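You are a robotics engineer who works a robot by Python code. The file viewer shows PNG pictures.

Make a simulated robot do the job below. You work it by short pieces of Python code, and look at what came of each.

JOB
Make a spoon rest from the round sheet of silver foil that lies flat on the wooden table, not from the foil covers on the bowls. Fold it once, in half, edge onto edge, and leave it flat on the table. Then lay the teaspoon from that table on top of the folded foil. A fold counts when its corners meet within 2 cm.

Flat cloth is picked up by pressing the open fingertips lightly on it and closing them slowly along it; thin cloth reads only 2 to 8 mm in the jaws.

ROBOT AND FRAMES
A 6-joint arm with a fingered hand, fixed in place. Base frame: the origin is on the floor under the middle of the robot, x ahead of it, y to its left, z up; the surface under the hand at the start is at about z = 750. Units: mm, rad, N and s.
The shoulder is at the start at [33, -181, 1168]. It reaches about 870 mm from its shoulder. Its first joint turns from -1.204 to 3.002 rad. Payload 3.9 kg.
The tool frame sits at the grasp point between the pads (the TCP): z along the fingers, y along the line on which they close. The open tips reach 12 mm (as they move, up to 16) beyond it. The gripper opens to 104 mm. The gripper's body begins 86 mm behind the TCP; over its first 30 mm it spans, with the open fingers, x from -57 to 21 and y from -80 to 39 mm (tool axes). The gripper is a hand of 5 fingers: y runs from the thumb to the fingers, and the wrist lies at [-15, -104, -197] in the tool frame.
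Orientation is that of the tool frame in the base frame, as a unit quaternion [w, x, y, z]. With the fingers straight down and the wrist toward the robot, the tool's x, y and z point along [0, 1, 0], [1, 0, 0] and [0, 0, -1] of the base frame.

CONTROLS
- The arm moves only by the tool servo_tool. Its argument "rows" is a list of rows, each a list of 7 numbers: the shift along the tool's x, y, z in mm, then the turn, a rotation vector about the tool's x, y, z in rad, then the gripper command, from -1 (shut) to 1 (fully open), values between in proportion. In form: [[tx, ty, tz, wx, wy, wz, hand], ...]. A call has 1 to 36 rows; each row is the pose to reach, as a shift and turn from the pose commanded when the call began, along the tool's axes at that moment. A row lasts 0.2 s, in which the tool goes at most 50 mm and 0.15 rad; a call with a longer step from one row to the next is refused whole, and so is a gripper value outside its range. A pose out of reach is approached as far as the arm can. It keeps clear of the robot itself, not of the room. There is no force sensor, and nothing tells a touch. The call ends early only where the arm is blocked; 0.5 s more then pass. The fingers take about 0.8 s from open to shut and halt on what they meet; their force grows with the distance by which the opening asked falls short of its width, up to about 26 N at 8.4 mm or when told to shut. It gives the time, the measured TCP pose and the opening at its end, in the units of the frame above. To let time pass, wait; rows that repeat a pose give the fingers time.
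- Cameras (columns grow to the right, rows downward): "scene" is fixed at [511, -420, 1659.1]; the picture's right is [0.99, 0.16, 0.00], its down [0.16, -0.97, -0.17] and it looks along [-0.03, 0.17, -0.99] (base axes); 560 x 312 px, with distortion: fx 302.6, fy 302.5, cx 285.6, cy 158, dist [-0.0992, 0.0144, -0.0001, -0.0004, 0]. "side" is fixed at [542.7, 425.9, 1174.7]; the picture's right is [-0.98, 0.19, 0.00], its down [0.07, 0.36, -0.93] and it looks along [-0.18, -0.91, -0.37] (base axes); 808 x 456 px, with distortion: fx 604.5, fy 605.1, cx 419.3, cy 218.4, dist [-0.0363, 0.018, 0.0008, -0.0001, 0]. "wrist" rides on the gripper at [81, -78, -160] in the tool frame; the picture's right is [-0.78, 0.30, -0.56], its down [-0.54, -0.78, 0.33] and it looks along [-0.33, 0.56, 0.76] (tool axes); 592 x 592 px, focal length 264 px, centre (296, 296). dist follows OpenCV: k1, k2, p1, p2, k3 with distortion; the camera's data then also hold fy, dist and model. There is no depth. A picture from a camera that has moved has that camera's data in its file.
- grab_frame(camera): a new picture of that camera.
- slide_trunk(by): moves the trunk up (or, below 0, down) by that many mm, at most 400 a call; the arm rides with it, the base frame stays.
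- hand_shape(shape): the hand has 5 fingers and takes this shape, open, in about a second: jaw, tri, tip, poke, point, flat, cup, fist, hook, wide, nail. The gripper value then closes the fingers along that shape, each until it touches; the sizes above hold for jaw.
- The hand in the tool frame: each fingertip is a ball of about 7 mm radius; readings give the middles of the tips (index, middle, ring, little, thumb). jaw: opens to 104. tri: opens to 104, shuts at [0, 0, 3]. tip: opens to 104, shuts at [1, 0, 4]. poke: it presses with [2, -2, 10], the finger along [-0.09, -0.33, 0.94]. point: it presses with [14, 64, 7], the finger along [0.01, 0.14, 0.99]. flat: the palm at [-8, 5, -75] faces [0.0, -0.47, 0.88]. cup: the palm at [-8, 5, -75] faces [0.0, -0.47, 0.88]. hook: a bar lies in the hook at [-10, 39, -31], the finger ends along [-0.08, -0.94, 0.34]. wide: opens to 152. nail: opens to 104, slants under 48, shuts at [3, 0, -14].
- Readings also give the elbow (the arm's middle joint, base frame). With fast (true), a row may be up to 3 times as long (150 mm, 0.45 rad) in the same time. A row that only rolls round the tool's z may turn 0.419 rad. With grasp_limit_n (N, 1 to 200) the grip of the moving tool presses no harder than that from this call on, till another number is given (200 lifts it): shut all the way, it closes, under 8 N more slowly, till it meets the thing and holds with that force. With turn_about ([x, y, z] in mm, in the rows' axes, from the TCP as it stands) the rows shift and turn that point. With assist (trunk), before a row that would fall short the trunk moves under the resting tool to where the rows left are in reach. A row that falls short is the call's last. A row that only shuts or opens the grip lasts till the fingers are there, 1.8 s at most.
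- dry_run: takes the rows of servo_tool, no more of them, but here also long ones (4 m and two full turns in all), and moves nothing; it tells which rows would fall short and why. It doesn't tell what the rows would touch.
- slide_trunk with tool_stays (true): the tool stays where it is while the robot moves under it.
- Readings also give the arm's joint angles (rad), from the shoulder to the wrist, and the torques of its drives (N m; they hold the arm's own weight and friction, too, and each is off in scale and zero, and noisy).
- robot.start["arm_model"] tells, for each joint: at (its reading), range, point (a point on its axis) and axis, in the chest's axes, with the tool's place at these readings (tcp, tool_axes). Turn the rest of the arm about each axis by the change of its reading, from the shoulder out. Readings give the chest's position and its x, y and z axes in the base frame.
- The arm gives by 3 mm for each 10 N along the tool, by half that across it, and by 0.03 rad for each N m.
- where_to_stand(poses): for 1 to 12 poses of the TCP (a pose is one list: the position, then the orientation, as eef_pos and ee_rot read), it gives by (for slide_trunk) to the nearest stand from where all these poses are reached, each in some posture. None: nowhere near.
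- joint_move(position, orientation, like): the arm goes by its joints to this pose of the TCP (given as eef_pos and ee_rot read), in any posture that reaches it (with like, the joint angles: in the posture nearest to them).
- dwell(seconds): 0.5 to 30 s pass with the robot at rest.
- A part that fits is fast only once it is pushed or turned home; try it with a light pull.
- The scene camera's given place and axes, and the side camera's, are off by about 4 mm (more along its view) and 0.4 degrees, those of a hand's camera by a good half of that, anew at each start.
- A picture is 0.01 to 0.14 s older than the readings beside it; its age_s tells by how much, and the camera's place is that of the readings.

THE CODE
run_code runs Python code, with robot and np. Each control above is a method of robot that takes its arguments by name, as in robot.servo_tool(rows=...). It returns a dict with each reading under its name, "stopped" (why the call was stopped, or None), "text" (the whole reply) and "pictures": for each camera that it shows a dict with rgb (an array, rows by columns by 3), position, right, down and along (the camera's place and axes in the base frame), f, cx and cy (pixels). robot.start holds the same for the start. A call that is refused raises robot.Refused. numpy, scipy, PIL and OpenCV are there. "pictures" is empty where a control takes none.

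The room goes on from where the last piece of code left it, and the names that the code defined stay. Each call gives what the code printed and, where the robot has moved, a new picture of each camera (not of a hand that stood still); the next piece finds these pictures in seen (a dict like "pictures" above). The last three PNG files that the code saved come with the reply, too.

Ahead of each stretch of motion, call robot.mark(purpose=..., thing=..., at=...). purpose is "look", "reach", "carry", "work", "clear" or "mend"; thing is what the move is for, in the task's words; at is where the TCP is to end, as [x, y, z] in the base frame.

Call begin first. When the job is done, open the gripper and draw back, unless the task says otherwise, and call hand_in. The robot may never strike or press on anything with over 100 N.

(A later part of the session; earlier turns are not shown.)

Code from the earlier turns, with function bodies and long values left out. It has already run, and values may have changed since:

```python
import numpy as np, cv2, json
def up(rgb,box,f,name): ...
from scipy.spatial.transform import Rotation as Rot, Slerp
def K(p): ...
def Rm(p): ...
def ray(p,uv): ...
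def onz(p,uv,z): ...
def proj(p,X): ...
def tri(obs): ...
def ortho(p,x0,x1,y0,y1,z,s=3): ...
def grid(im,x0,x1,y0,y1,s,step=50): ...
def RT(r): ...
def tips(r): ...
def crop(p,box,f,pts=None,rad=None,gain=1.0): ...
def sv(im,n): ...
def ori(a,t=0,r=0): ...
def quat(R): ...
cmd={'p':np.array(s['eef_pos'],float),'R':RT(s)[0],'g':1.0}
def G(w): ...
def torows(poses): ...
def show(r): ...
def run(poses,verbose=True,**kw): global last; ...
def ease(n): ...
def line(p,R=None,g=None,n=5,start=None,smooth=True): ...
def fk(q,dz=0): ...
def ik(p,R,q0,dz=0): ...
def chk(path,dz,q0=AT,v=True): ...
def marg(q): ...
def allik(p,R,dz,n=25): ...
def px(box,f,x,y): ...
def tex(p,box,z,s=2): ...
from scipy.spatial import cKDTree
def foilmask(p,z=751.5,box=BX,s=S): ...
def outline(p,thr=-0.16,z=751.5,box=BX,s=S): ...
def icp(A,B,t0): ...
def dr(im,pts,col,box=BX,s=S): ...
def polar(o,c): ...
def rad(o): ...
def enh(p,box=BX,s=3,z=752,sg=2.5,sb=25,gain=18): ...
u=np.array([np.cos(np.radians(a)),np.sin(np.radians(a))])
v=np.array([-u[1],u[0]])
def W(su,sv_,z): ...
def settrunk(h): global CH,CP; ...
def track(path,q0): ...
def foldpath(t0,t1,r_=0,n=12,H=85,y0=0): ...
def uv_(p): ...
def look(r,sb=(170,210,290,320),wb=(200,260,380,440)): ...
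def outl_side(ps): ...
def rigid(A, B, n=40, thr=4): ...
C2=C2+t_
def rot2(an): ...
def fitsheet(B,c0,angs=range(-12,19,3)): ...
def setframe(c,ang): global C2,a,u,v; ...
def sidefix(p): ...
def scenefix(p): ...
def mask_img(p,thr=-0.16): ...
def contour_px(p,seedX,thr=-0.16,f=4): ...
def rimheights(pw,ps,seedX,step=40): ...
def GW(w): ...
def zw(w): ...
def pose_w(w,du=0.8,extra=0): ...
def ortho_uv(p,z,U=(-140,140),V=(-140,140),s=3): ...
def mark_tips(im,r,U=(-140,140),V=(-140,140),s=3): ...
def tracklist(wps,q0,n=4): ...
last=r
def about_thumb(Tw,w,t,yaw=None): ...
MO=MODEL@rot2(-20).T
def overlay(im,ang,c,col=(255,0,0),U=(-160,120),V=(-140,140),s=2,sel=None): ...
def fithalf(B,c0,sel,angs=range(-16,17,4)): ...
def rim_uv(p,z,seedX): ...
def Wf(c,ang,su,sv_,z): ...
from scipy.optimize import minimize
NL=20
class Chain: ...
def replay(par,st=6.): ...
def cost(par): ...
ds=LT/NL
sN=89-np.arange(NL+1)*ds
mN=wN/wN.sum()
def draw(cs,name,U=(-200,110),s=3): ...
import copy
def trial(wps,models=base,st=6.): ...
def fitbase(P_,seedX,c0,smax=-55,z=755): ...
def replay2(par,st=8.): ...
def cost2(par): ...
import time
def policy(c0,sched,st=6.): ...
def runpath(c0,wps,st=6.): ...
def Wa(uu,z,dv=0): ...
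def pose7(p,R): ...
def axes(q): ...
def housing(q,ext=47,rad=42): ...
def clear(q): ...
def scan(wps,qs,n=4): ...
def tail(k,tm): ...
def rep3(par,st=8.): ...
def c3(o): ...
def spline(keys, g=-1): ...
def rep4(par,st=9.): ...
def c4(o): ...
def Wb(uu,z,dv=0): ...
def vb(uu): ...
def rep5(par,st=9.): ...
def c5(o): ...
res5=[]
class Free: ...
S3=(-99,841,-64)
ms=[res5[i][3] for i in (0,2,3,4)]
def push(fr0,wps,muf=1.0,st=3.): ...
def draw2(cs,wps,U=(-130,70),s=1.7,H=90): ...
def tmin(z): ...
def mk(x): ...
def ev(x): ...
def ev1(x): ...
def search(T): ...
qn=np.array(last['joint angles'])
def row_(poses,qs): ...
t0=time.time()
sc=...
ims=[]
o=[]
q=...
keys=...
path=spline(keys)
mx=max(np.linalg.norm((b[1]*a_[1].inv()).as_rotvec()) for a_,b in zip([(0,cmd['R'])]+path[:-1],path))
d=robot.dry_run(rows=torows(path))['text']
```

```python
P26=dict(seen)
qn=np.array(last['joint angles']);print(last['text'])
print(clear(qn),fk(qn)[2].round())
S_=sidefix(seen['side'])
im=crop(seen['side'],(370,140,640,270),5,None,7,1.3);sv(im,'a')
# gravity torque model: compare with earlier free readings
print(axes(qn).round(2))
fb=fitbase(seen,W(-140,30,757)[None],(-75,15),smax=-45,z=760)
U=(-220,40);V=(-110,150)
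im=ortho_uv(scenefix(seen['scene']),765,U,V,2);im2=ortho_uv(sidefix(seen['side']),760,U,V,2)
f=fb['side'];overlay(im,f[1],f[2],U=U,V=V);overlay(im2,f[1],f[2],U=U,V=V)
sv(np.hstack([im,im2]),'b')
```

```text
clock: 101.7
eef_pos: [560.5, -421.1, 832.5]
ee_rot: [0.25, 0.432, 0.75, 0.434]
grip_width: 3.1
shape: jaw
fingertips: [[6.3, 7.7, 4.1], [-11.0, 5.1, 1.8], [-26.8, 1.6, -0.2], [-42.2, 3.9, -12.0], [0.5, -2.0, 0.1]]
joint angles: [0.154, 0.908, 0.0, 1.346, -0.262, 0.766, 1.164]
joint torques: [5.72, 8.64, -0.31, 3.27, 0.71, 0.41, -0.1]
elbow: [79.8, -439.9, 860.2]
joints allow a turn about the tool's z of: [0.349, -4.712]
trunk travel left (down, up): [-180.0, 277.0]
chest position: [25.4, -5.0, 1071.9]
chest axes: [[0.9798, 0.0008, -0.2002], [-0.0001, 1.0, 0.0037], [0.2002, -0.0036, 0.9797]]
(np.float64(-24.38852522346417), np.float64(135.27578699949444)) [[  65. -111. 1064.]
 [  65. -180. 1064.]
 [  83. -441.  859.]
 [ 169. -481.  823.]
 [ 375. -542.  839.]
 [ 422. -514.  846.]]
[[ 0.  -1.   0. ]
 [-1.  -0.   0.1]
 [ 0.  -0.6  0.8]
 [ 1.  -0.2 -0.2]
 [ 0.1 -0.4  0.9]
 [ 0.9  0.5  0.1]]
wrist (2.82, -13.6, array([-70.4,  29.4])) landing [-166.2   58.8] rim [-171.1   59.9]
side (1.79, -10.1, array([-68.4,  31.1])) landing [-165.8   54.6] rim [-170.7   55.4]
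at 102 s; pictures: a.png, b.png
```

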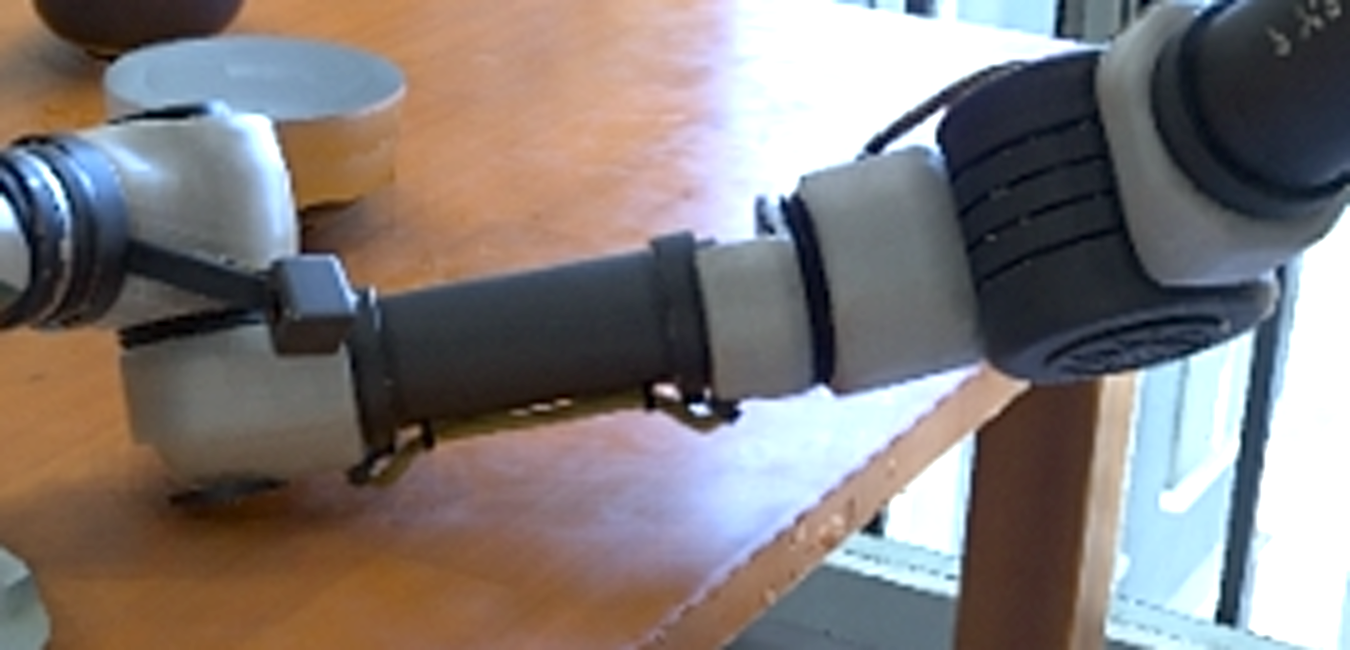

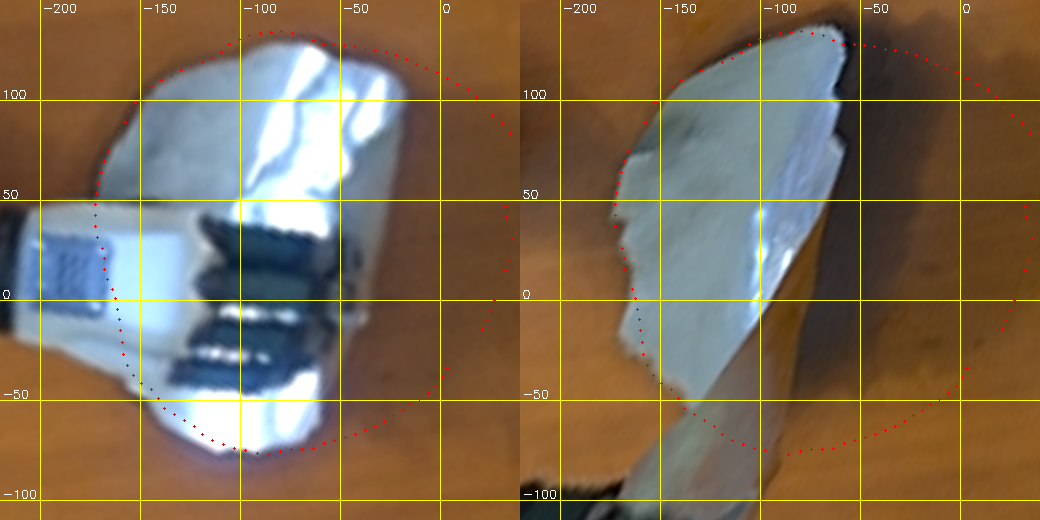

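```python
from scipy.optimize import least_squares
from scipy.ndimage import distance_transform_edt, map_coordinates
KN=np.array([-110,-70,-35,0,25,50,75,110.])
SS=np.arange(-110,110.1,2.)
def surf(par,pts):
    u_,v_,yaw,rul=par[:4];th=np.radians(np.interp(SS,KN,par[4:12]))
    x=np.r_[0,np.cumsum(np.cos((th[1:]+th[:-1])/2))*2]-110;z=np.r_[0,np.cumsum(np.sin((th[1:]+th[:-1])/2))*2];z=z-z.min()+751.5
    q=pts@rot2(-rul).T
    X=np.c_[np.interp(q[:,0],SS,x),q[:,1]]@rot2(yaw+rul).T+[u_,v_]
    return np.c_[C2+np.outer(X[:,0],u)+np.outer(X[:,1],v),np.interp(q[:,0],SS,z)]
def edgemap(p,f=3):
    lab=cv2.cvtColor(cv2.resize(p['rgb'],None,fx=f,fy=f,interpolation=cv2.INTER_CUBIC),cv2.COLOR_RGB2LAB)
    lab=cv2.GaussianBlur(lab,(0,0),f*.6)
    e=cv2.Canny(cv2.multiply(cv2.subtract(lab[...,2],100),4),40,90,L2gradient=True)
    return e,distance_transform_edt(e==0)/f
def showfit(par,cams,boxes,sc_):
    out=[]
    for p,b,s_ in zip(cams,boxes,sc_):
        im=cv2.resize(p['rgb'][b[1]:b[3],b[0]:b[2]],None,fx=s_,fy=s_,interpolation=cv2.INTER_CUBIC).copy()
        for q_ in proj(p,surf(par,MO[::3])): cv2.circle(im,(int((q_[0]-b[0]+.5)*s_),int((q_[1]-b[1]+.5)*s_)),2,(255,0,0),-1)
        out.append(im)
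    h=max(i.shape[0] for i in out);return np.hstack([np.pad(i,((0,h-i.shape[0]),(0,0),(0,0))) for i in out])
cams=[sidefix(P26['side']),P26['wrist'],scenefix(P26['scene'])]
EM=[edgemap(p) for p in cams]
pinch=np.array(last['eef_pos'])+RT(last)[0].apply([0,2,2])
ang_=np.degrees(np.arctan2(MO[:,1],MO[:,0]))%360
vis=[(ang_>45)&(ang_<235),((ang_>25)&(ang_<175))|((ang_>265)&(ang_<320)),((ang_>60)&(ang_<170))|((ang_>240)&(ang_<290))]
def resid(par,sc_):
    o=[]
    for p,(e,D),vs,w_ in zip(cams,EM,vis,(2.,1.,1.)):
        q=proj(p,surf(par,MO[vs][::2]));d=map_coordinates(D,[(q[:,1]+.5)*3-.5,(q[:,0]+.5)*3-.5],order=1,mode='nearest');o.append(w_*np.sqrt(np.log1p((d/sc_)**2))*sc_)
    o.append((surf(par,np.array([[95,5.]]))[0]-pinch)*1.5);o.append(np.diff(par[4:12],2)*.08);o.append([par[3]*.5])
    return np.concatenate(o)
best=None
for y0 in (-10,-14):
  for pr in ([-8,-8,-3,15,45,90,115,125],[-5,-5,0,25,60,95,110,120],[-12,-10,-5,5,35,85,120,135]):
    x=np.r_[-69,28,y0,0,pr]
    for sc_ in (6,2.5,1.2): o=least_squares(resid,x,args=(sc_,),diff_step=None,x_scale=3,max_nfev=60);x=o.x
    if best is None or o.cost<best[0]: best=(o.cost,x)
PF26=best[1];print(best[0],PF26.round(1))
sv(showfit(PF26,cams,[(260,200,400,305),(0,270,420,592),(250,168,325,262)],[5,1.6,5]),'a')
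print(uv_(surf(PF26,np.c_[np.arange(-100,101,20.),np.zeros(11)])).round())
```

```text
984.2065053317571 [ -22.4   14.1  -16.7    3.8 -183.   -27.3   23.    22.7   40.    68.4  130.7  207.5]
[[-138.   47.  781.]
 [-142.   47.  763.]
 [-127.   42.  752.]
 [-108.   36.  753.]
 [ -90.   31.  761.]
 [ -73.   26.  768.]
 [ -56.   20.  778.]
 [ -43.   16.  792.]
 [ -37.   13.  811.]
 [ -46.   14.  828.]
 [ -65.   17.  834.]]
at 102 s; pictures: a.png
```

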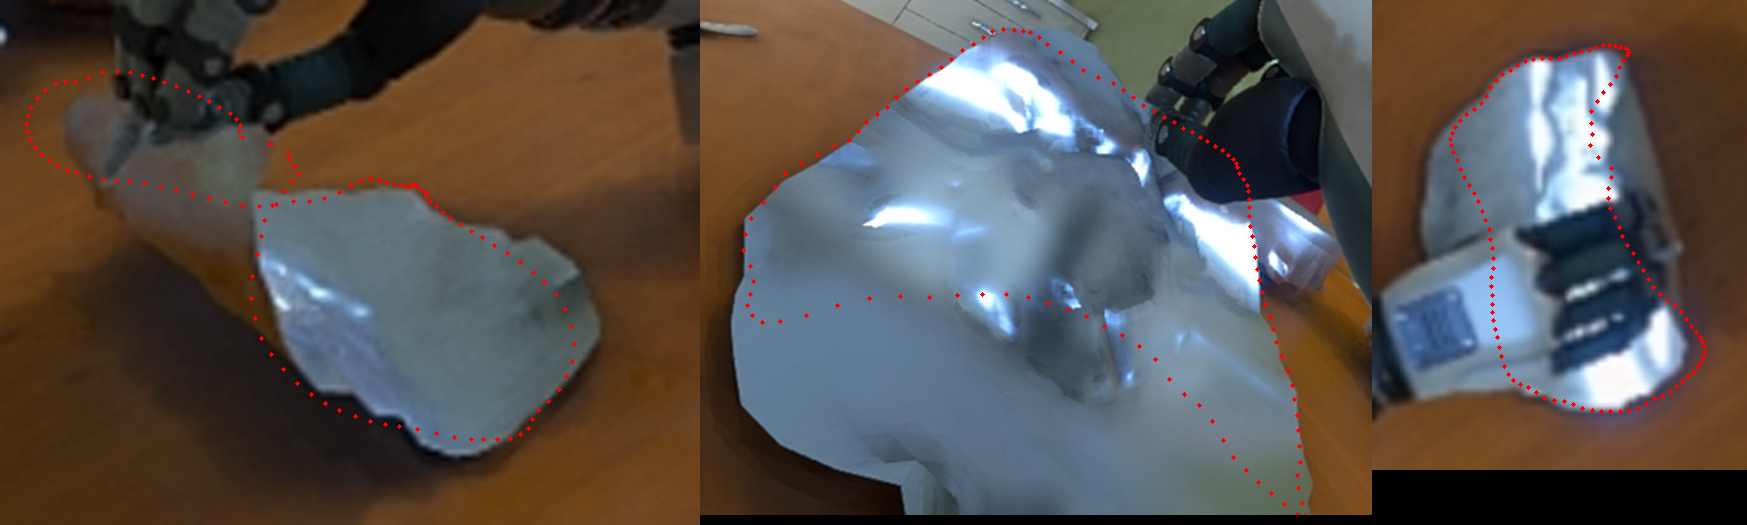

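```python
wpts=np.array([(28,406),(21,470),(24,525),(50,548),(95,566),(126,574),(50,385),(93,361),(116,338),(150,313),(175,297),(200,287),(225,289),(245,298),(260,318),(347,412),(350,462),(362,490),(373,520),(381,590)],float)
spts=np.array([(530,440),(610,440),(640,465),(700,480),(738,487),(780,518),(800,580),(770,625),(700,695),(660,707),(620,690),(600,667),(555,645),(515,640),(490,605),(470,550),(458,500),(457,440),(470,400)],float)/5+[220,150]-.5
scp=np.array([(55,220),(60,150),(90,105),(135,62),(170,56),(235,52),(305,345),(290,385),(235,410),(170,395)],float)/5+[250,168]-.5
MOd=np.vstack([MO+(np.roll(MO,-1,0)-MO)*k/3 for k in range(3)])
def resid2(par,data,pin):
    X=surf(par,MOd);o=[]
    for p,pts_,w_ in data:
        q=proj(p,X);ok=np.isfinite(q).all(1)&(((X-p['position'])@np.array(p['along']))>20);o.append(w_*cKDTree(q[ok]).query(pts_)[0])
    if pin is not None: o.append((surf(par,np.array([[95,5.]]))[0]-pin)*.7)
    o.append(np.diff(par[4:12],2)*.06);o.append([par[3]*.5,(par[4]-par[5])*.3])
    return np.concatenate(o)
data=[(cams[0],spts,1.6),(cams[1],wpts,.5),(cams[2],scp,2.)]
o=least_squares(resid2,np.r_[-69,28,-12,0,-8,-8,-3,15,45,90,115,125],args=(data,pinch),x_scale=3,diff_step=None,loss='soft_l1',f_scale=2)
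PF26=o.x;print(o.cost,PF26.round(1))
sv(showfit(PF26,cams,[(260,200,400,305),(0,270,420,592),(250,168,325,262)],[5,1.6,5]),'a')
print(uv_(surf(PF26,np.c_[np.arange(-100,101,20.),np.zeros(11)])).round(),uv_(pinch[None]))
```

```text
110.98982226507741 [-70.3  24.7 -19.5   5.7 -22.3 -13.8   7.9  38.3  39.3  72.  111.3 192.9]
[[-165.   58.  763.]
 [-147.   52.  757.]
 [-129.   45.  752.]
 [-110.   39.  752.]
 [ -92.   32.  756.]
 [ -76.   26.  766.]
 [ -61.   20.  778.]
 [ -48.   15.  793.]
 [ -43.   12.  812.]
 [ -48.   11.  831.]
 [ -64.   13.  842.]] [[-59.4  18.8 833.2]]
at 102 s; pictures: a.png
```

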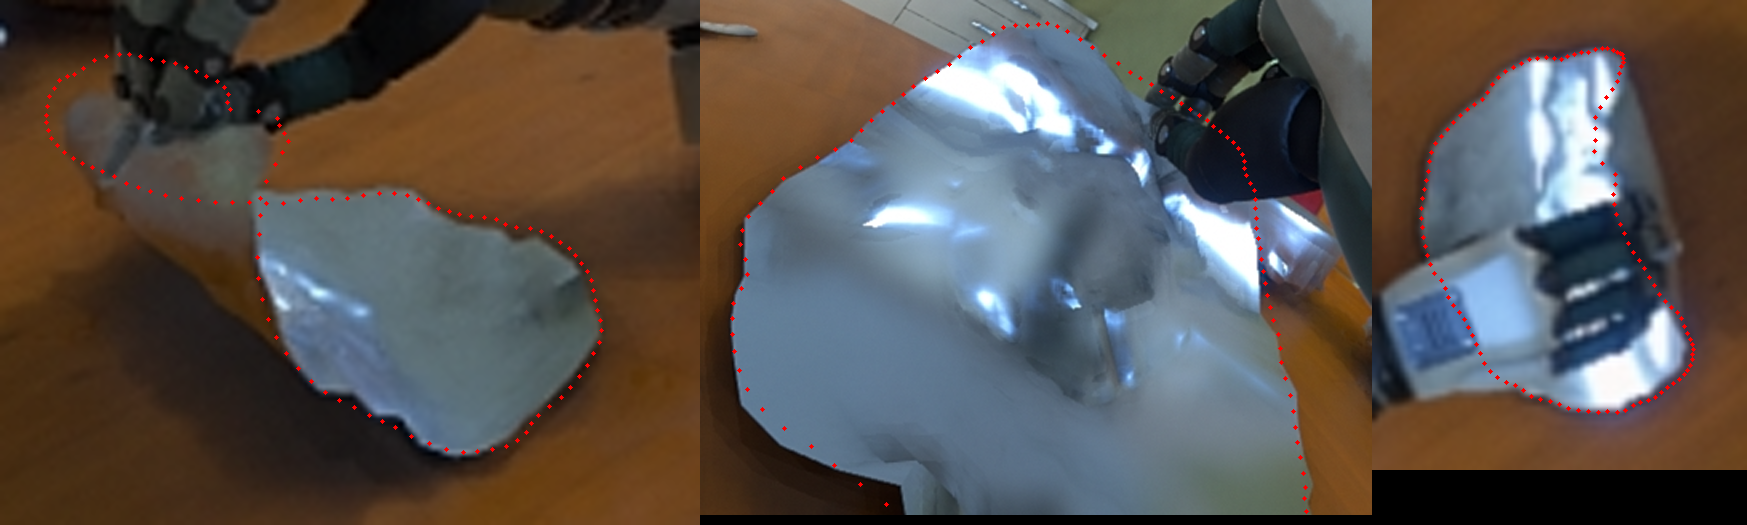

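```python
def allik(p,R):
    sol=[]
    for s_ in ([0.15,0.9,0,1.35,-0.26,0.77,1.16],[-0.63,1.9,0,1.62,1.14,0.88,0.44],[-0.5,2.2,0,1.6,0.3,0.6,1.5],[0.2,1.3,0,1.5,-0.6,0.8,2.2]):
        q,e=ik(np.array(p,float),R,np.array(s_))
        if e<1 and all(np.abs(q-x).max()>.05 for x in sol): sol.append(q)
    return sol
def clr2(q):
    H_,_=housing(q,ext=30,rad=36);pts=fk(q)[2]
    return H_[:,2].min()-750,min(pts[2][2]-65,pts[3][2]-45)-750
print('now',clr2(qn))
for uu,vv,z,yaw,t in [(-62,18,830,30,-52),(-68,19,822,30,-44),(-75,21,808,29,-38),(-80,22,795,28,-33),(-75,22,780,27,-26),(-70,22,770,26,-15),(-110,32,775,24,-5),(-110,32,762,24,0),(-160,45,762,24,0),(-60,20,762,24,0),(-30,10,762,24,0)]:
    print((uu,z,yaw,t),[(q.round(1).tolist(),np.round(clr2(q)).tolist()) for q in allik(W(uu,vv,z),ori(yaw,t))])
```

```text
now (np.float64(-6.792700531887931), np.float64(27.631652461996623))
(-62, 830, 30, -52) [([0.1, 1.0, 0.0, 1.4, -0.4, 0.7, 1.3], [23.0, 51.0]), ([-0.7, 1.9, 0.0, 1.7, 1.3, 1.0, 0.2], [66.0, 231.0])]
(-68, 822, 30, -44) [([0.1, 1.1, 0.0, 1.4, -0.5, 0.7, 1.5], [46.0, 72.0]), ([-0.6, 1.8, 0.0, 1.7, 1.1, 0.7, 0.3], [82.0, 228.0])]
(-75, 808, 29, -38) [([0.1, 1.1, 0.0, 1.4, -0.6, 0.7, 1.6], [53.0, 84.0]), ([-0.5, 1.7, 0.0, 1.7, 1.0, 0.6, 0.4], [85.0, 221.0])]
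(-80, 795, 28, -33) [([0.1, 1.1, 0.0, 1.4, -0.8, 0.6, 1.7], [57.0, 90.0]), ([-0.5, 1.7, 0.0, 1.7, 0.9, 0.5, 0.5], [86.0, 219.0])]
(-75, 780, 27, -26) [([0.2, 1.1, 0.0, 1.4, -1.1, 0.7, 2.0], [69.0, 89.0]), ([-0.6, 1.8, 0.0, 1.7, 1.1, 0.4, 0.4], [98.0, 240.0])]
(-70, 770, 26, -15) [([0.4, 1.0, 0.0, 1.3, -1.5, 0.9, 2.3], [104.0, 86.0]), ([-0.6, 2.0, 0.0, 1.7, 1.0, 0.2, 0.6], [114.0, 264.0])]
(-110, 775, 24, -5) [([0.3, 1.2, 0.0, 1.4, -1.5, 1.0, 2.4], [146.0, 125.0]), ([-0.5, 1.8, 0.0, 1.6, -0.4, 0.4, 1.9], [131.0, 256.0])]
(-110, 762, 24, 0) [([0.4, 1.1, 0.0, 1.4, -1.7, 1.1, 2.5], [147.0, 106.0]), ([-0.6, 1.9, 0.0, 1.5, -0.3, 0.4, 1.9], [132.0, 269.0])]
(-160, 762, 24, 0) []
(-60, 762, 24, 0) [([0.6, 0.9, 0.0, 1.3, -1.9, 1.3, 2.5], [147.0, 73.0]), ([-0.7, 2.1, 0.0, 1.5, 0.3, 0.3, 1.5], [130.0, 289.0])]
(-30, 762, 24, 0) [([0.8, 0.8, 0.0, 1.2, -2.0, 1.3, 2.4], [145.0, 67.0]), ([-0.8, 2.3, 0.0, 1.5, 0.6, 0.3, 1.3], [131.0, 295.0])]
at 102 s; pictures: none, as the robot has not moved
```

```python
def tcp_from_wrist(pw):
    Rc=np.c_[pw['right'],pw['down'],pw['along']]
    ref=P26['wrist'];Rr=np.c_[ref['right'],ref['down'],ref['along']];R26,t26=RT(last)
    Rtc=R26.as_matrix().T@Rr;ptc=R26.inv().apply(np.array(ref['position'])-t26)
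    R=Rc@Rtc.T;return Rot.from_matrix(R),np.array(pw['position'])-R@ptc
def toolview(Pd,xp=8,Y=(-110,110),Z=(-130,25),s=2.4):
    R,t=tcp_from_wrist(Pd['wrist']);ys=np.arange(Y[1],Y[0],-1/s);zs=np.arange(Z[0],Z[1],1/s);A,B=np.meshgrid(ys,zs)
    X=R.apply(np.c_[np.full(A.size,xp),A.ravel(),B.ravel()])+t;p=sidefix(Pd['side']);q=proj(p,X).astype(np.float32)
    im=cv2.remap(p['rgb'],q[:,0].reshape(A.shape),q[:,1].reshape(A.shape),cv2.INTER_CUBIC);im=(255*np.clip(im/255.*1.6,0,1)**.8).astype(np.uint8)
    for y in range(-100,101,20): cv2.line(im,(int((Y[1]-y)*s),0),(int((Y[1]-y)*s),8),(255,255,0));cv2.putText(im,str(y),(int((Y[1]-y)*s)-8,20),0,.35,(255,255,0))
    for y in range(-100,101,20):
        for z in range(-120,21,20): cv2.circle(im,(int((Y[1]-y)*s),int((z-Z[0])*s)),1,(255,255,0),-1)
    return im
ims=[]
for k in ['P5','P7','P8','P9','P10','P11','P12','P13','P14','P15','P16','P17','P26']:
    Pd=globals().get(k)
    if isinstance(Pd,dict) and 'wrist' in Pd and 'side' in Pd:
        im=toolview(Pd,14);cv2.putText(im,k,(5,50),0,.7,(255,0,0),2);ims.append(im)
while len(ims)%3: ims.append(ims[0]*0)
sv(np.vstack([np.hstack(ims[i:i+3]) for i in range(0,len(ims),3)]),'a')
```

```text
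at 102 s; pictures: a.png
```

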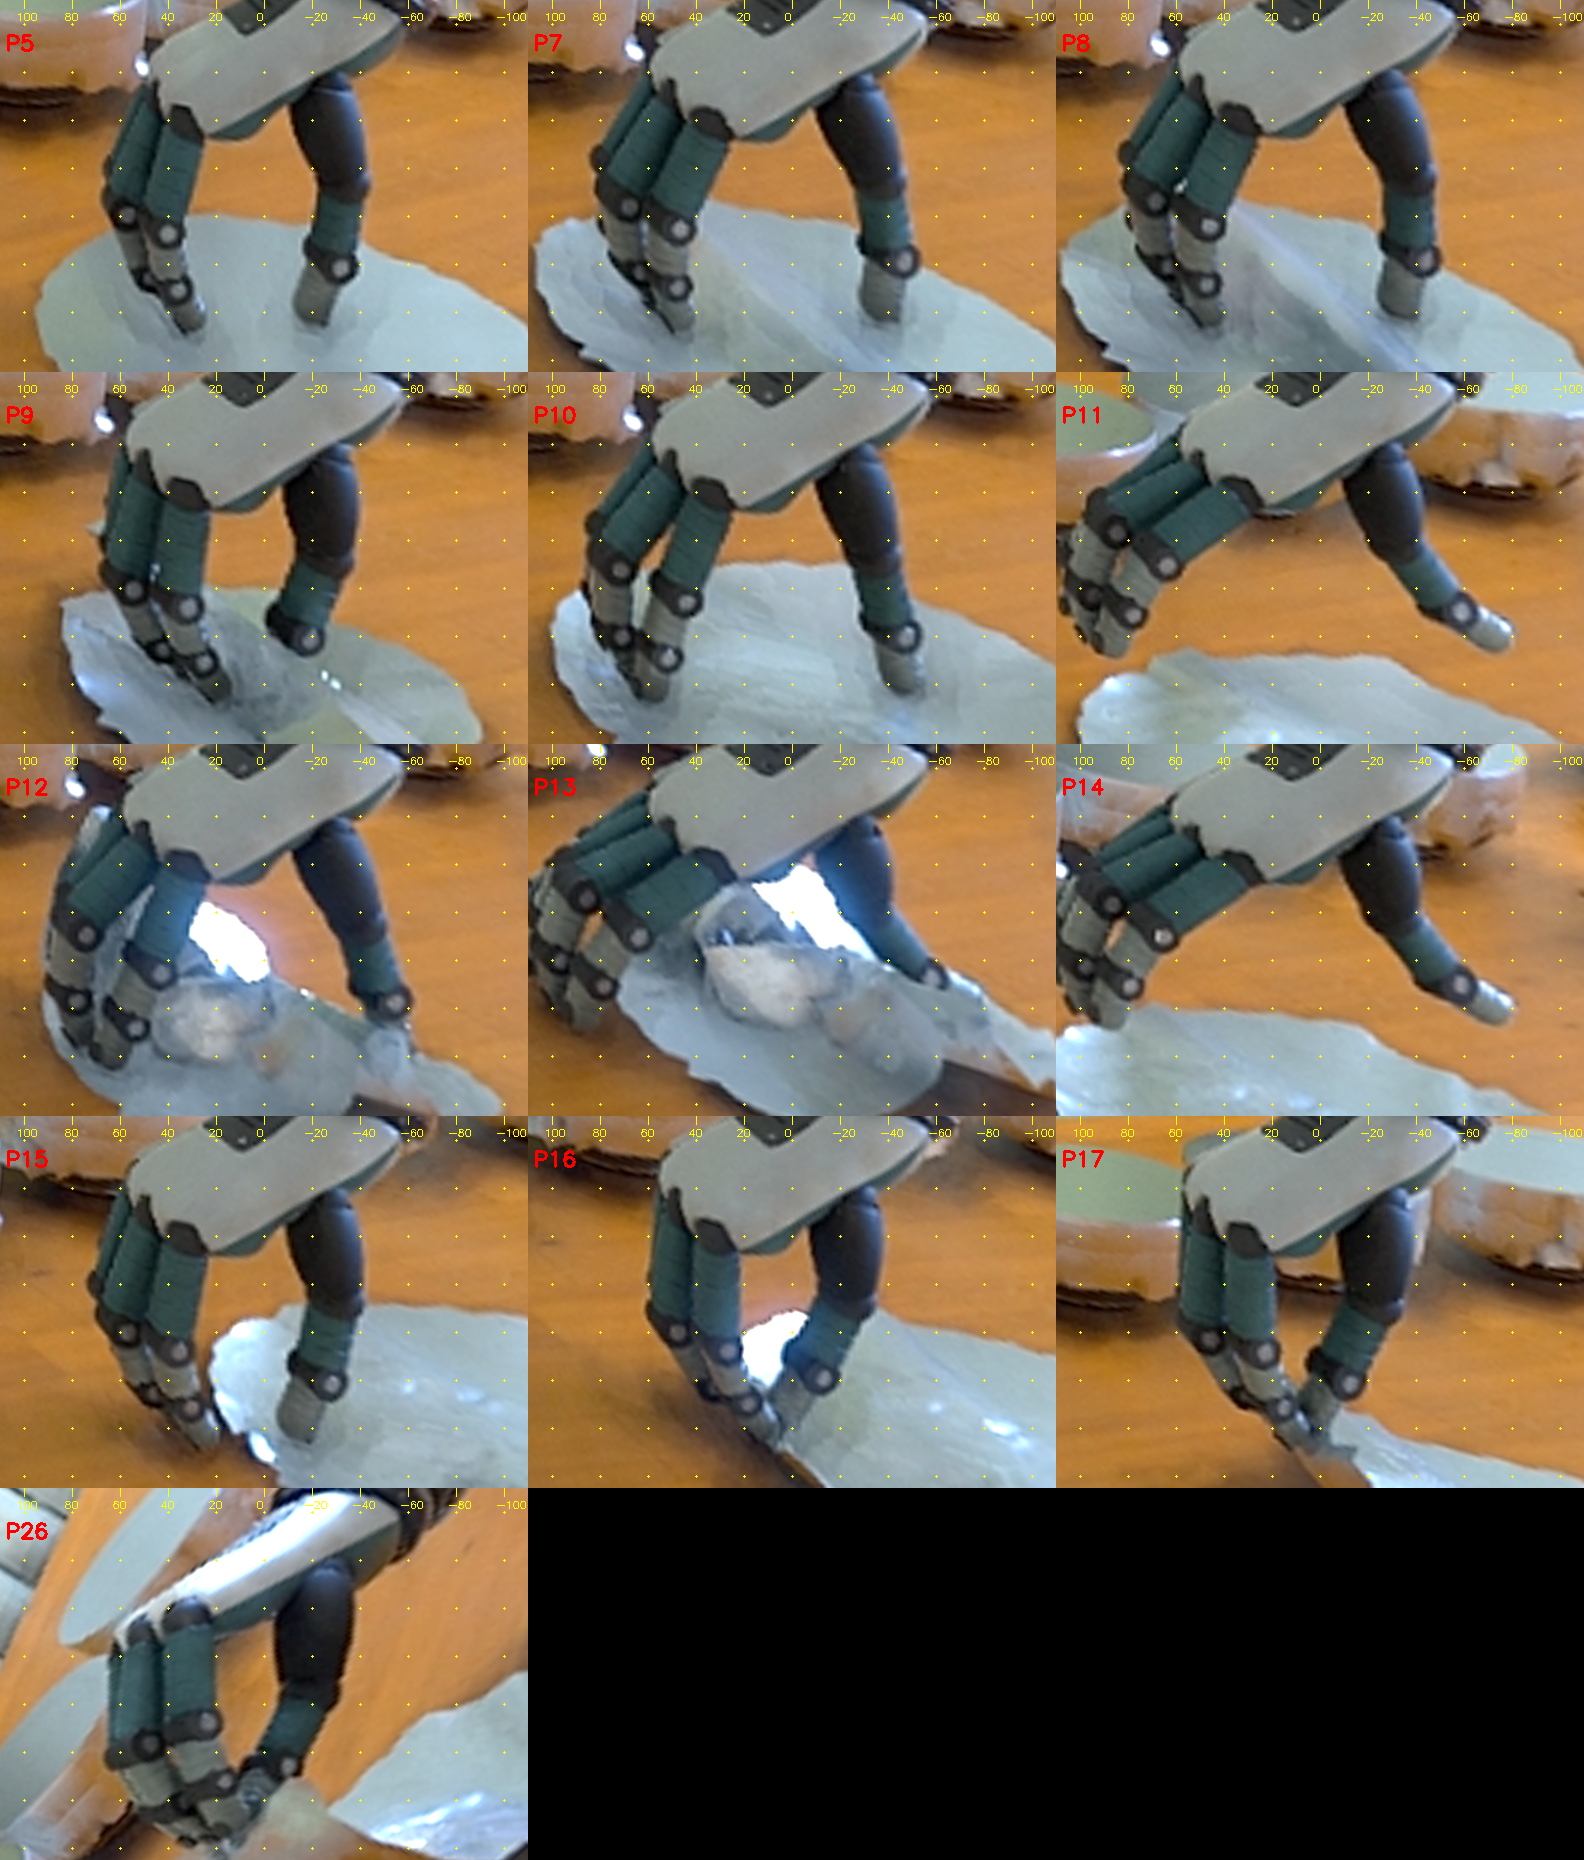

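```python
def handcaps(F,t,w):
    # F: fingertip centre (x,z above table); returns capsules in the x-z plane
    c_,s_=np.cos(np.radians(t)),np.sin(np.radians(t));ey=np.array([c_,-s_]);ez=np.array([-s_,-c_])
    tip=(7+.5*w,3.5);T=np.array(F,float)-tip[0]*ey-tip[1]*ez;P_=lambda y,z:T+y*ey+z*ez
    f=[P_(*tip),P_(15+.43*w,-9-.04*w),P_(24+.3*w,-32-.06*w),P_(30,-78),P_(-15,-92)]
    th=[P_(-8-.5*w,3),P_(-12-.41*w,-20-.04*w),P_(-24-.14*w,-48),P_(-20,-90)]
    caps=[(f[0],f[1],7.2),(f[1],f[2],8),(f[2],f[3],9.5),(f[3],f[4],10),(th[0],th[1],8),(th[1],th[2],9),(th[2],th[3],12)]
    return caps,T
class Free2(Free):
    def step2(S,caps,muf=1.0,visc=0.003):
        KC=1.0;px0,pz0=S.M@S.x,S.M@S.z;P0=np.c_[px0,pz0]
        A=np.array([c[0] for c in caps]);B=np.array([c[1] for c in caps]);Rr=np.array([c[2] for c in caps])
        A0,B0=getattr(S,'AB',(A,B));D=B-A;L2=(D*D).sum(1)
        def geo(Pt,A,D):
            k=np.clip(((Pt[:,None]-A)*D).sum(2)/(D*D).sum(1),0,1);E=Pt[:,None]-A-k[...,None]*D;d=np.sqrt((E*E).sum(2))+1e-9
            j=(d-Rr).argmin(1);i=np.arange(len(Pt));return k[i,j],E[i,j]/d[i,j,None],(d-Rr)[i,j],j
        k0,n0,g0,j0=geo(P0,A0,B0-A0);mv=(A-A0)[j0]*(1-k0[:,None])+(B-B0)[j0]*k0[:,None];tg=np.c_[-n0[:,1],n0[:,0]]
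        for it in range(2):
            def f(q):
                th=q[:NL];x,z=S.nodes(q);b=np.r_[0,th[:-1]-th[1:]-S.rest[1:]];ab=np.abs(b)
                E=np.where(ab<S.ty,.5*S.k*b*b,S.My*(ab-.5*S.ty)).sum();M=S.k*np.clip(b,-S.ty,S.ty)
                pen=np.minimum(z,0);dx=x-S.x;dz=z-S.z;rt=np.sqrt(dx*dx+.01)
                E+=(mN*z).sum()+.75*(pen**2).sum()+S.mu*(S.N*rt).sum()+.5*visc*(dx@dx+dz@dz)
                gz=mN+1.5*pen+visc*dz;gx=S.mu*S.N*dx/rt+visc*dx
                Pt=np.c_[S.M@x,S.M@z];k,n,g,j=geo(Pt,A,D);p=np.minimum(g,0)
                sl=((Pt-P0-mv)*tg).sum(1);r2=np.sqrt(sl*sl+.02);E+=.5*KC*(p@p)+muf*(S.Nf*r2).sum()
                Gp=KC*p[:,None]*n+(muf*S.Nf*sl/r2)[:,None]*tg;gx=gx+S.M.T@Gp[:,0];gz=gz+S.M.T@Gp[:,1]
                cx,cz=np.cumsum(gx),np.cumsum(gz)
                return E,np.r_[-M+np.r_[M[1:],0]+ds*(-np.sin(th)*cx[:-1]+np.cos(th)*cz[:-1]),cx[-1],cz[-1]]
            q=minimize(f,S.q,jac=True,method='BFGS',options={'maxiter':120,'gtol':1e-2}).x
            x,z=S.nodes(q);S.N=.5*S.N+.75*np.maximum(-z,0);S.Nf=.5*S.Nf+.5*KC*np.maximum(-geo(np.c_[S.M@x,S.M@z],A,D)[2],0)
        th=q[:NL];b=np.r_[0,th[:-1]-th[1:]-S.rest[1:]];S.rest+=b-np.clip(b,-S.ty,S.ty);S.q=q;S.x=x;S.z=z;S.AB=(A,B)
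def mkstate(My=18,ky=1/130,mu=.22,w0=.45):
    c=Chain(My,ky,mu,w0,0);sm=(sN[:-1]+sN[1:])/2+5
    th=np.radians(np.interp(sm,[-104,-70,-35,0,25,50,75,95],[-14,-9,5,26,46,82,122,150]))
    x,z=c.nodes(th,(0,0));z=z-z.min();x=x-x[-1]-101;c.th=th;c.x=x;c.z=z
    b=np.r_[0,th[:-1]-th[1:]];el=np.interp(sN[:NL],[-104,-55,-30,0,30,60,89],[0,-.6,-.8,-.2,.4,.7,.7])*c.ty
    c.rest=b-el;c.N=np.exp(-((sN+50)/15)**2);c.N*=.65/c.N.sum();return Free2(c)
def hrun(fr,keys,muf=1.0,st=2.5):
    fr=copy.deepcopy(fr);snaps=[]
    for a_,b_ in zip(keys[:-1],keys[1:]):
        a_,b_=np.array(a_,float),np.array(b_,float);d=np.abs(b_-a_);n=max(2,int(np.ceil(max(np.hypot(d[0],d[1]),d[2]*1.3,d[3]*.5)/st)))
        for k in range(1,n+1):
            x=a_+(b_-a_)*k/n;caps,T=handcaps(x[:2],x[2],x[3]);fr.step2(caps,muf)
        snaps.append((fr.x.copy(),fr.z.copy(),caps))
    return fr,snaps
def hdraw(snaps,U=(-150,80),H=130,s=1.0):
    o=[]
    for x,z,caps in snaps:
        im=np.full((int((H+5)*s),int((U[1]-U[0])*s),3),255,np.uint8);tp=lambda p:(int((p[0]-U[0])*s),int((H-p[1])*s))
        for a_,b_,r_ in caps: cv2.line(im,tp(a_),tp(b_),(190,190,190),int(2*r_*s))
        cv2.line(im,tp((U[0],0)),tp((U[1],0)),(200,140,60));cv2.polylines(im,[np.array([tp(p) for p in zip(x,z)],np.int32)],False,(0,0,255),2)
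        i=np.abs(sN+5).argmin();cv2.circle(im,tp((x[i],z[i])),3,(255,0,0),-1);cv2.putText(im,str(round(x[0]-x[-1])),(3,14),0,.5,(0,0,0));o.append(im)
    return np.hstack(o)
fr0=mkstate();print(fr0.x[0],fr0.z[0],fr0.x.max())
t0=time.time()
def anch(xt,F):  # tilt and opening that keep the thumb tip at (xt,6.5)
    d=np.array(F)-[xt,6.5];return (F[0],F[1],-np.degrees(np.arctan2(d[1],d[0])),np.hypot(*d)-15)
K1=[(15,86,-60,3),(26,80,-48,12),(38,66,-32,50),(46,54,-16,104),anch(-68,(43,46)),anch(-68,(35,32)),anch(-68,(15,26)),anch(-68,(-8,20)),anch(-68,(-25,9))]
ims=[]
for par in [(18,1/130,.22),(13,1/160,.2),(24,1/110,.3)]:
    fr,sn=hrun(mkstate(*par),K1);ims.append(hdraw(sn,s=.85))
sv(np.vstack(ims),'a');print(time.time()-t0)
```

```text
8.359528028010061 83.86458369411407 27.230472654787576
8.368343591690063
at 102 s; pictures: a.png
```

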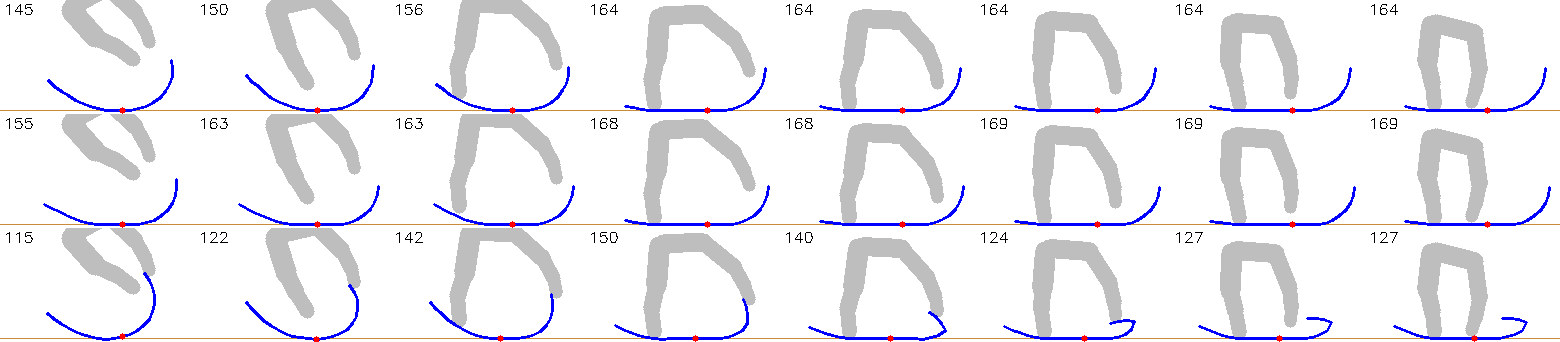

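```python
def mkchain(My=18,ky=1/130,mu=.22,w0=.45):
    f=mkstate(My,ky,mu,w0);c=Chain(My,ky,mu,w0,0);c.th=f.q[:NL].copy();c.rest=f.rest.copy();c.N=f.N.copy()
    c.rest[0]=np.radians(150)-c.th[0]-c.ty
    c.x=f.x.copy();c.z=f.z.copy();c.last=(f.x[0],f.z[0]+751,-60)
    for i in range(4): c.step(*c.last)
    return c
PARS=[(18,1/130,.22,.45),(14,1/160,.2,.4),(24,1/110,.25,.3),(20,1/150,.3,.2)]
CH_=[mkchain(*p_) for p_ in PARS]
print([(round(c.x[0]-c.x[-1]),round(c.x.max()),round(c.z[-1])) for c in CH_])
S4=CH_[0].last
sc={'down':[S4,(0,832,-50),(-20,815,-47),(-40,800,-43),(-60,785,-39),(-80,772,-35)],
    'reload':[S4,(20,828,-30),(45,805,15),(25,798,-15),(0,792,-40),(-25,782,-38),(-45,770,-35)],
    'reload2':[S4,(20,828,-30),(55,790,20),(35,785,-10),(10,780,-36),(-10,774,-36),(-25,767,-33)]}
ims=[]
for k,w_ in sc.items():
    row=[]
    for c0 in CH_:
        c,cs,g=runpath(c0,w_,4.);row.append(draw(cs[1:],None,(-220,70),1.3)[160:]);print(k,g,end=' | ')
    ims.append(np.hstack(row));print()
sv(np.vstack(ims),'a')
```

```text
[(107, 26, 17), (108, 26, 15), (106, 25, 21), (107, 26, 17)]
down [107, 108, 121, 127, 108, 101] | down [108, 111, 124, 134, 115, 107] | down [106, 105, 117, 123, 110, 106] | down [107, 100, 84, 67, 59, 59] | 
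reload [107, 124, 150, 145, 139, 146, 145] | reload [108, 125, 153, 147, 141, 148, 147] | reload [106, 120, 145, 136, 127, 135, 131] | reload [107, 118, 137, 120, 103, 101, 102] | 
reload2 [107, 124, 165, 164, 169, 173, 177] | reload2 [108, 125, 168, 166, 164, 167, 170] | reload2 [106, 120, 154, 155, 161, 165, 169] | reload2 [107, 118, 157, 155, 154, 157, 161] |
at 102 s; pictures: a.png
```

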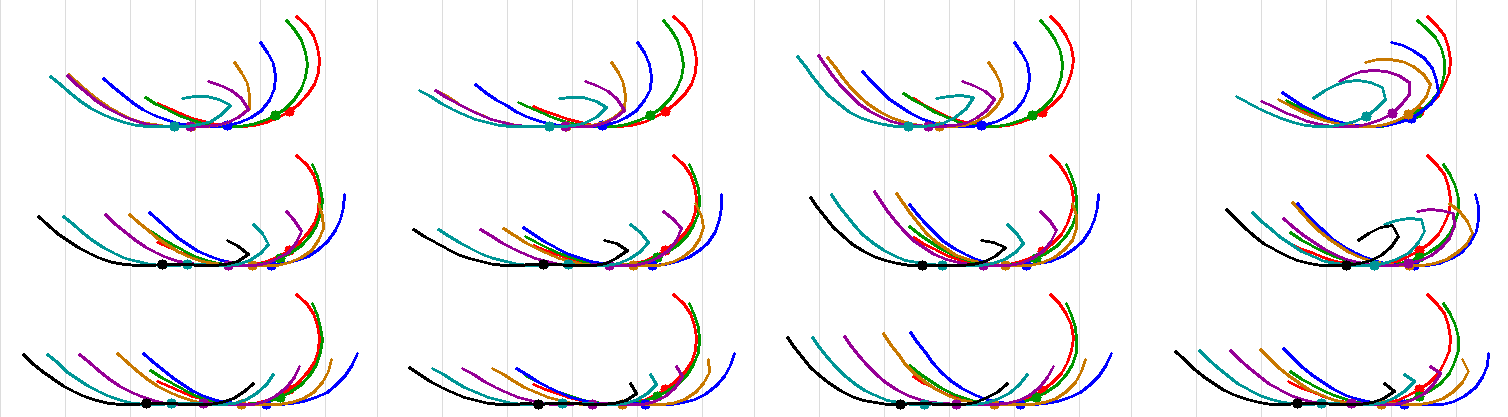

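```python
w_=[S4,(7,833,-53),(2,815,-50),(-10,800,-46),(-30,785,-42),(-45,772,-37)]
for c0 in CH_:
    c,cs,g=runpath(c0,w_,4.);print(g,round(sN[c.x.argmax()]),round(c.x[-1]),round(c.z[-1]))
keys=[(0,-60,18,829,30,-60),(1,-61,18,832,30,-53.5),(4,-67,20,816,29,-49.5),(7,-80,24,800,28,-45)]
path=spline(keys)
for p,R,g in path: print(uv_(p[None])[0].round(),[np.round(clr2(q)).tolist() for q in allik(p,R)])
print(robot.dry_run(rows=torows(path))['text'])
```

```text
[107, 106, 118, 124, 105, 100] 50 -145 39
[108, 109, 122, 131, 112, 106] 50 -151 28
[106, 104, 115, 121, 109, 106] 60 -151 54
[107, 106, 108, 96, 88, 88] 41 -133 35
[-61.  18. 832.] [[19.0, 47.0], [63.0, 230.0]]
[-63.  18. 829.] [[23.0, 52.0], [67.0, 230.0]]
[-65.  19. 823.] [[21.0, 51.0], [65.0, 229.0]]
[-67.  20. 816.] [[18.0, 52.0], [63.0, 227.0]]
[-70.  21. 811.] [[18.0, 55.0], [64.0, 225.0]]
[-75.  22. 805.] [[19.0, 59.0], [64.0, 222.0]]
[-80.  24. 800.] [[19.0, 64.0], [63.0, 217.0]]
every row is in reach
fingertips at the last pose, as now bent (base frame): [[546.0, -419.0, 804.0], [551.0, -435.0, 803.0], [556.0, -451.0, 803.0], [556.0, -468.0, 813.0], [540.0, -429.0, 800.0]]
at 102 s; pictures: scene, wrist, side
```

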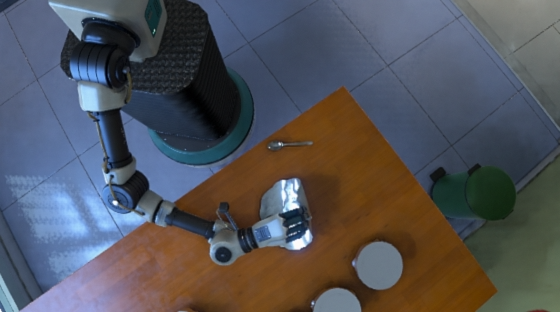

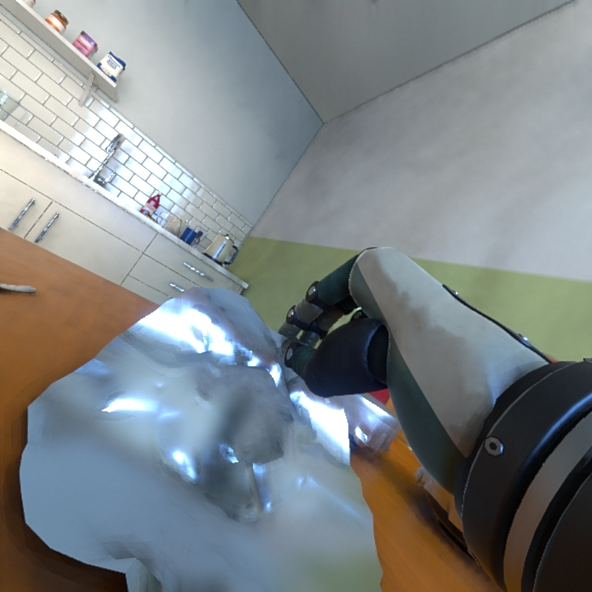

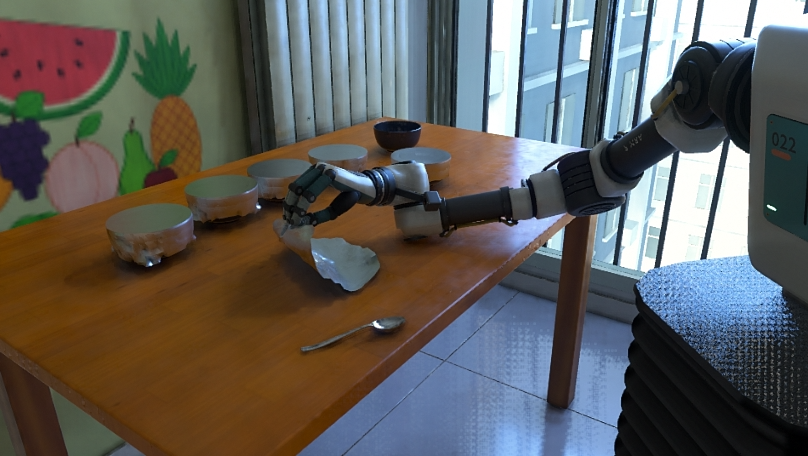

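```python
keys=[(0,-60,18,829,30,-60),(1,-62,18,832,30,-53),(4,-73,21,817,30,-49),(7,-91,26,801,30,-44.5)]
path=spline(keys)
print([[np.round(clr2(q)).tolist() for q in allik(p,R)] for p,R,g in path])
d=robot.dry_run(rows=torows(path))['text'];print(d)
if d.startswith('every row'):
    robot.mark(purpose='work',thing='round sheet of foil',at=list(map(float,path[-1][0])))
    r=run(path);print(clr2(np.array(r['joint angles'])))
    ps,pw=look(r,(250,160,420,320),(0,250,400,592))
```

```text
[[[21.0, 50.0], [65.0, 230.0]], [[25.0, 55.0], [68.0, 229.0]], [[23.0, 56.0], [66.0, 227.0]], [[21.0, 58.0], [63.0, 224.0]], [[21.0, 62.0], [63.0, 220.0]], [[22.0, 68.0], [61.0, 214.0]], [[22.0, 75.0], [59.0, 206.0]]]
every row is in reach
fingertips at the last pose, as now bent (base frame): [[536.0, -423.0, 805.0], [541.0, -439.0, 804.0], [546.0, -456.0, 804.0], [548.0, -472.0, 814.0], [530.0, -434.0, 801.0]]
t 103.7 stopped None pos [ 532.  -431.3  801.9] err [-1.1  1.2  0.9] roterr(deg) [0.4 0.2 0.1] w 3.1
 tips tool [[6.3, 7.7, 4.1], [-11.0, 5.1, 1.8], [-26.8, 1.6, -0.2], [-42.2, 3.9, -12.0], [0.5, -2.0, 0.1]]
 tips world [[536.1, -421.7, 804.4], [541.8, -438.4, 804.1], [546.3, -454.0, 803.0], [548.3, -470.7, 812.9], [530.6, -431.5, 800.4]]
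 q [-0.035, 1.103, 0.0, 1.447, -0.295, 0.639, 1.286] tau [7.22, 12.44, -0.31, 2.99, 0.74, 0.23, -0.06]
(np.float64(22.005779576576515), np.float64(76.07377155952872))
at 104 s; pictures: scene, wrist, side, a.png, b.png
```

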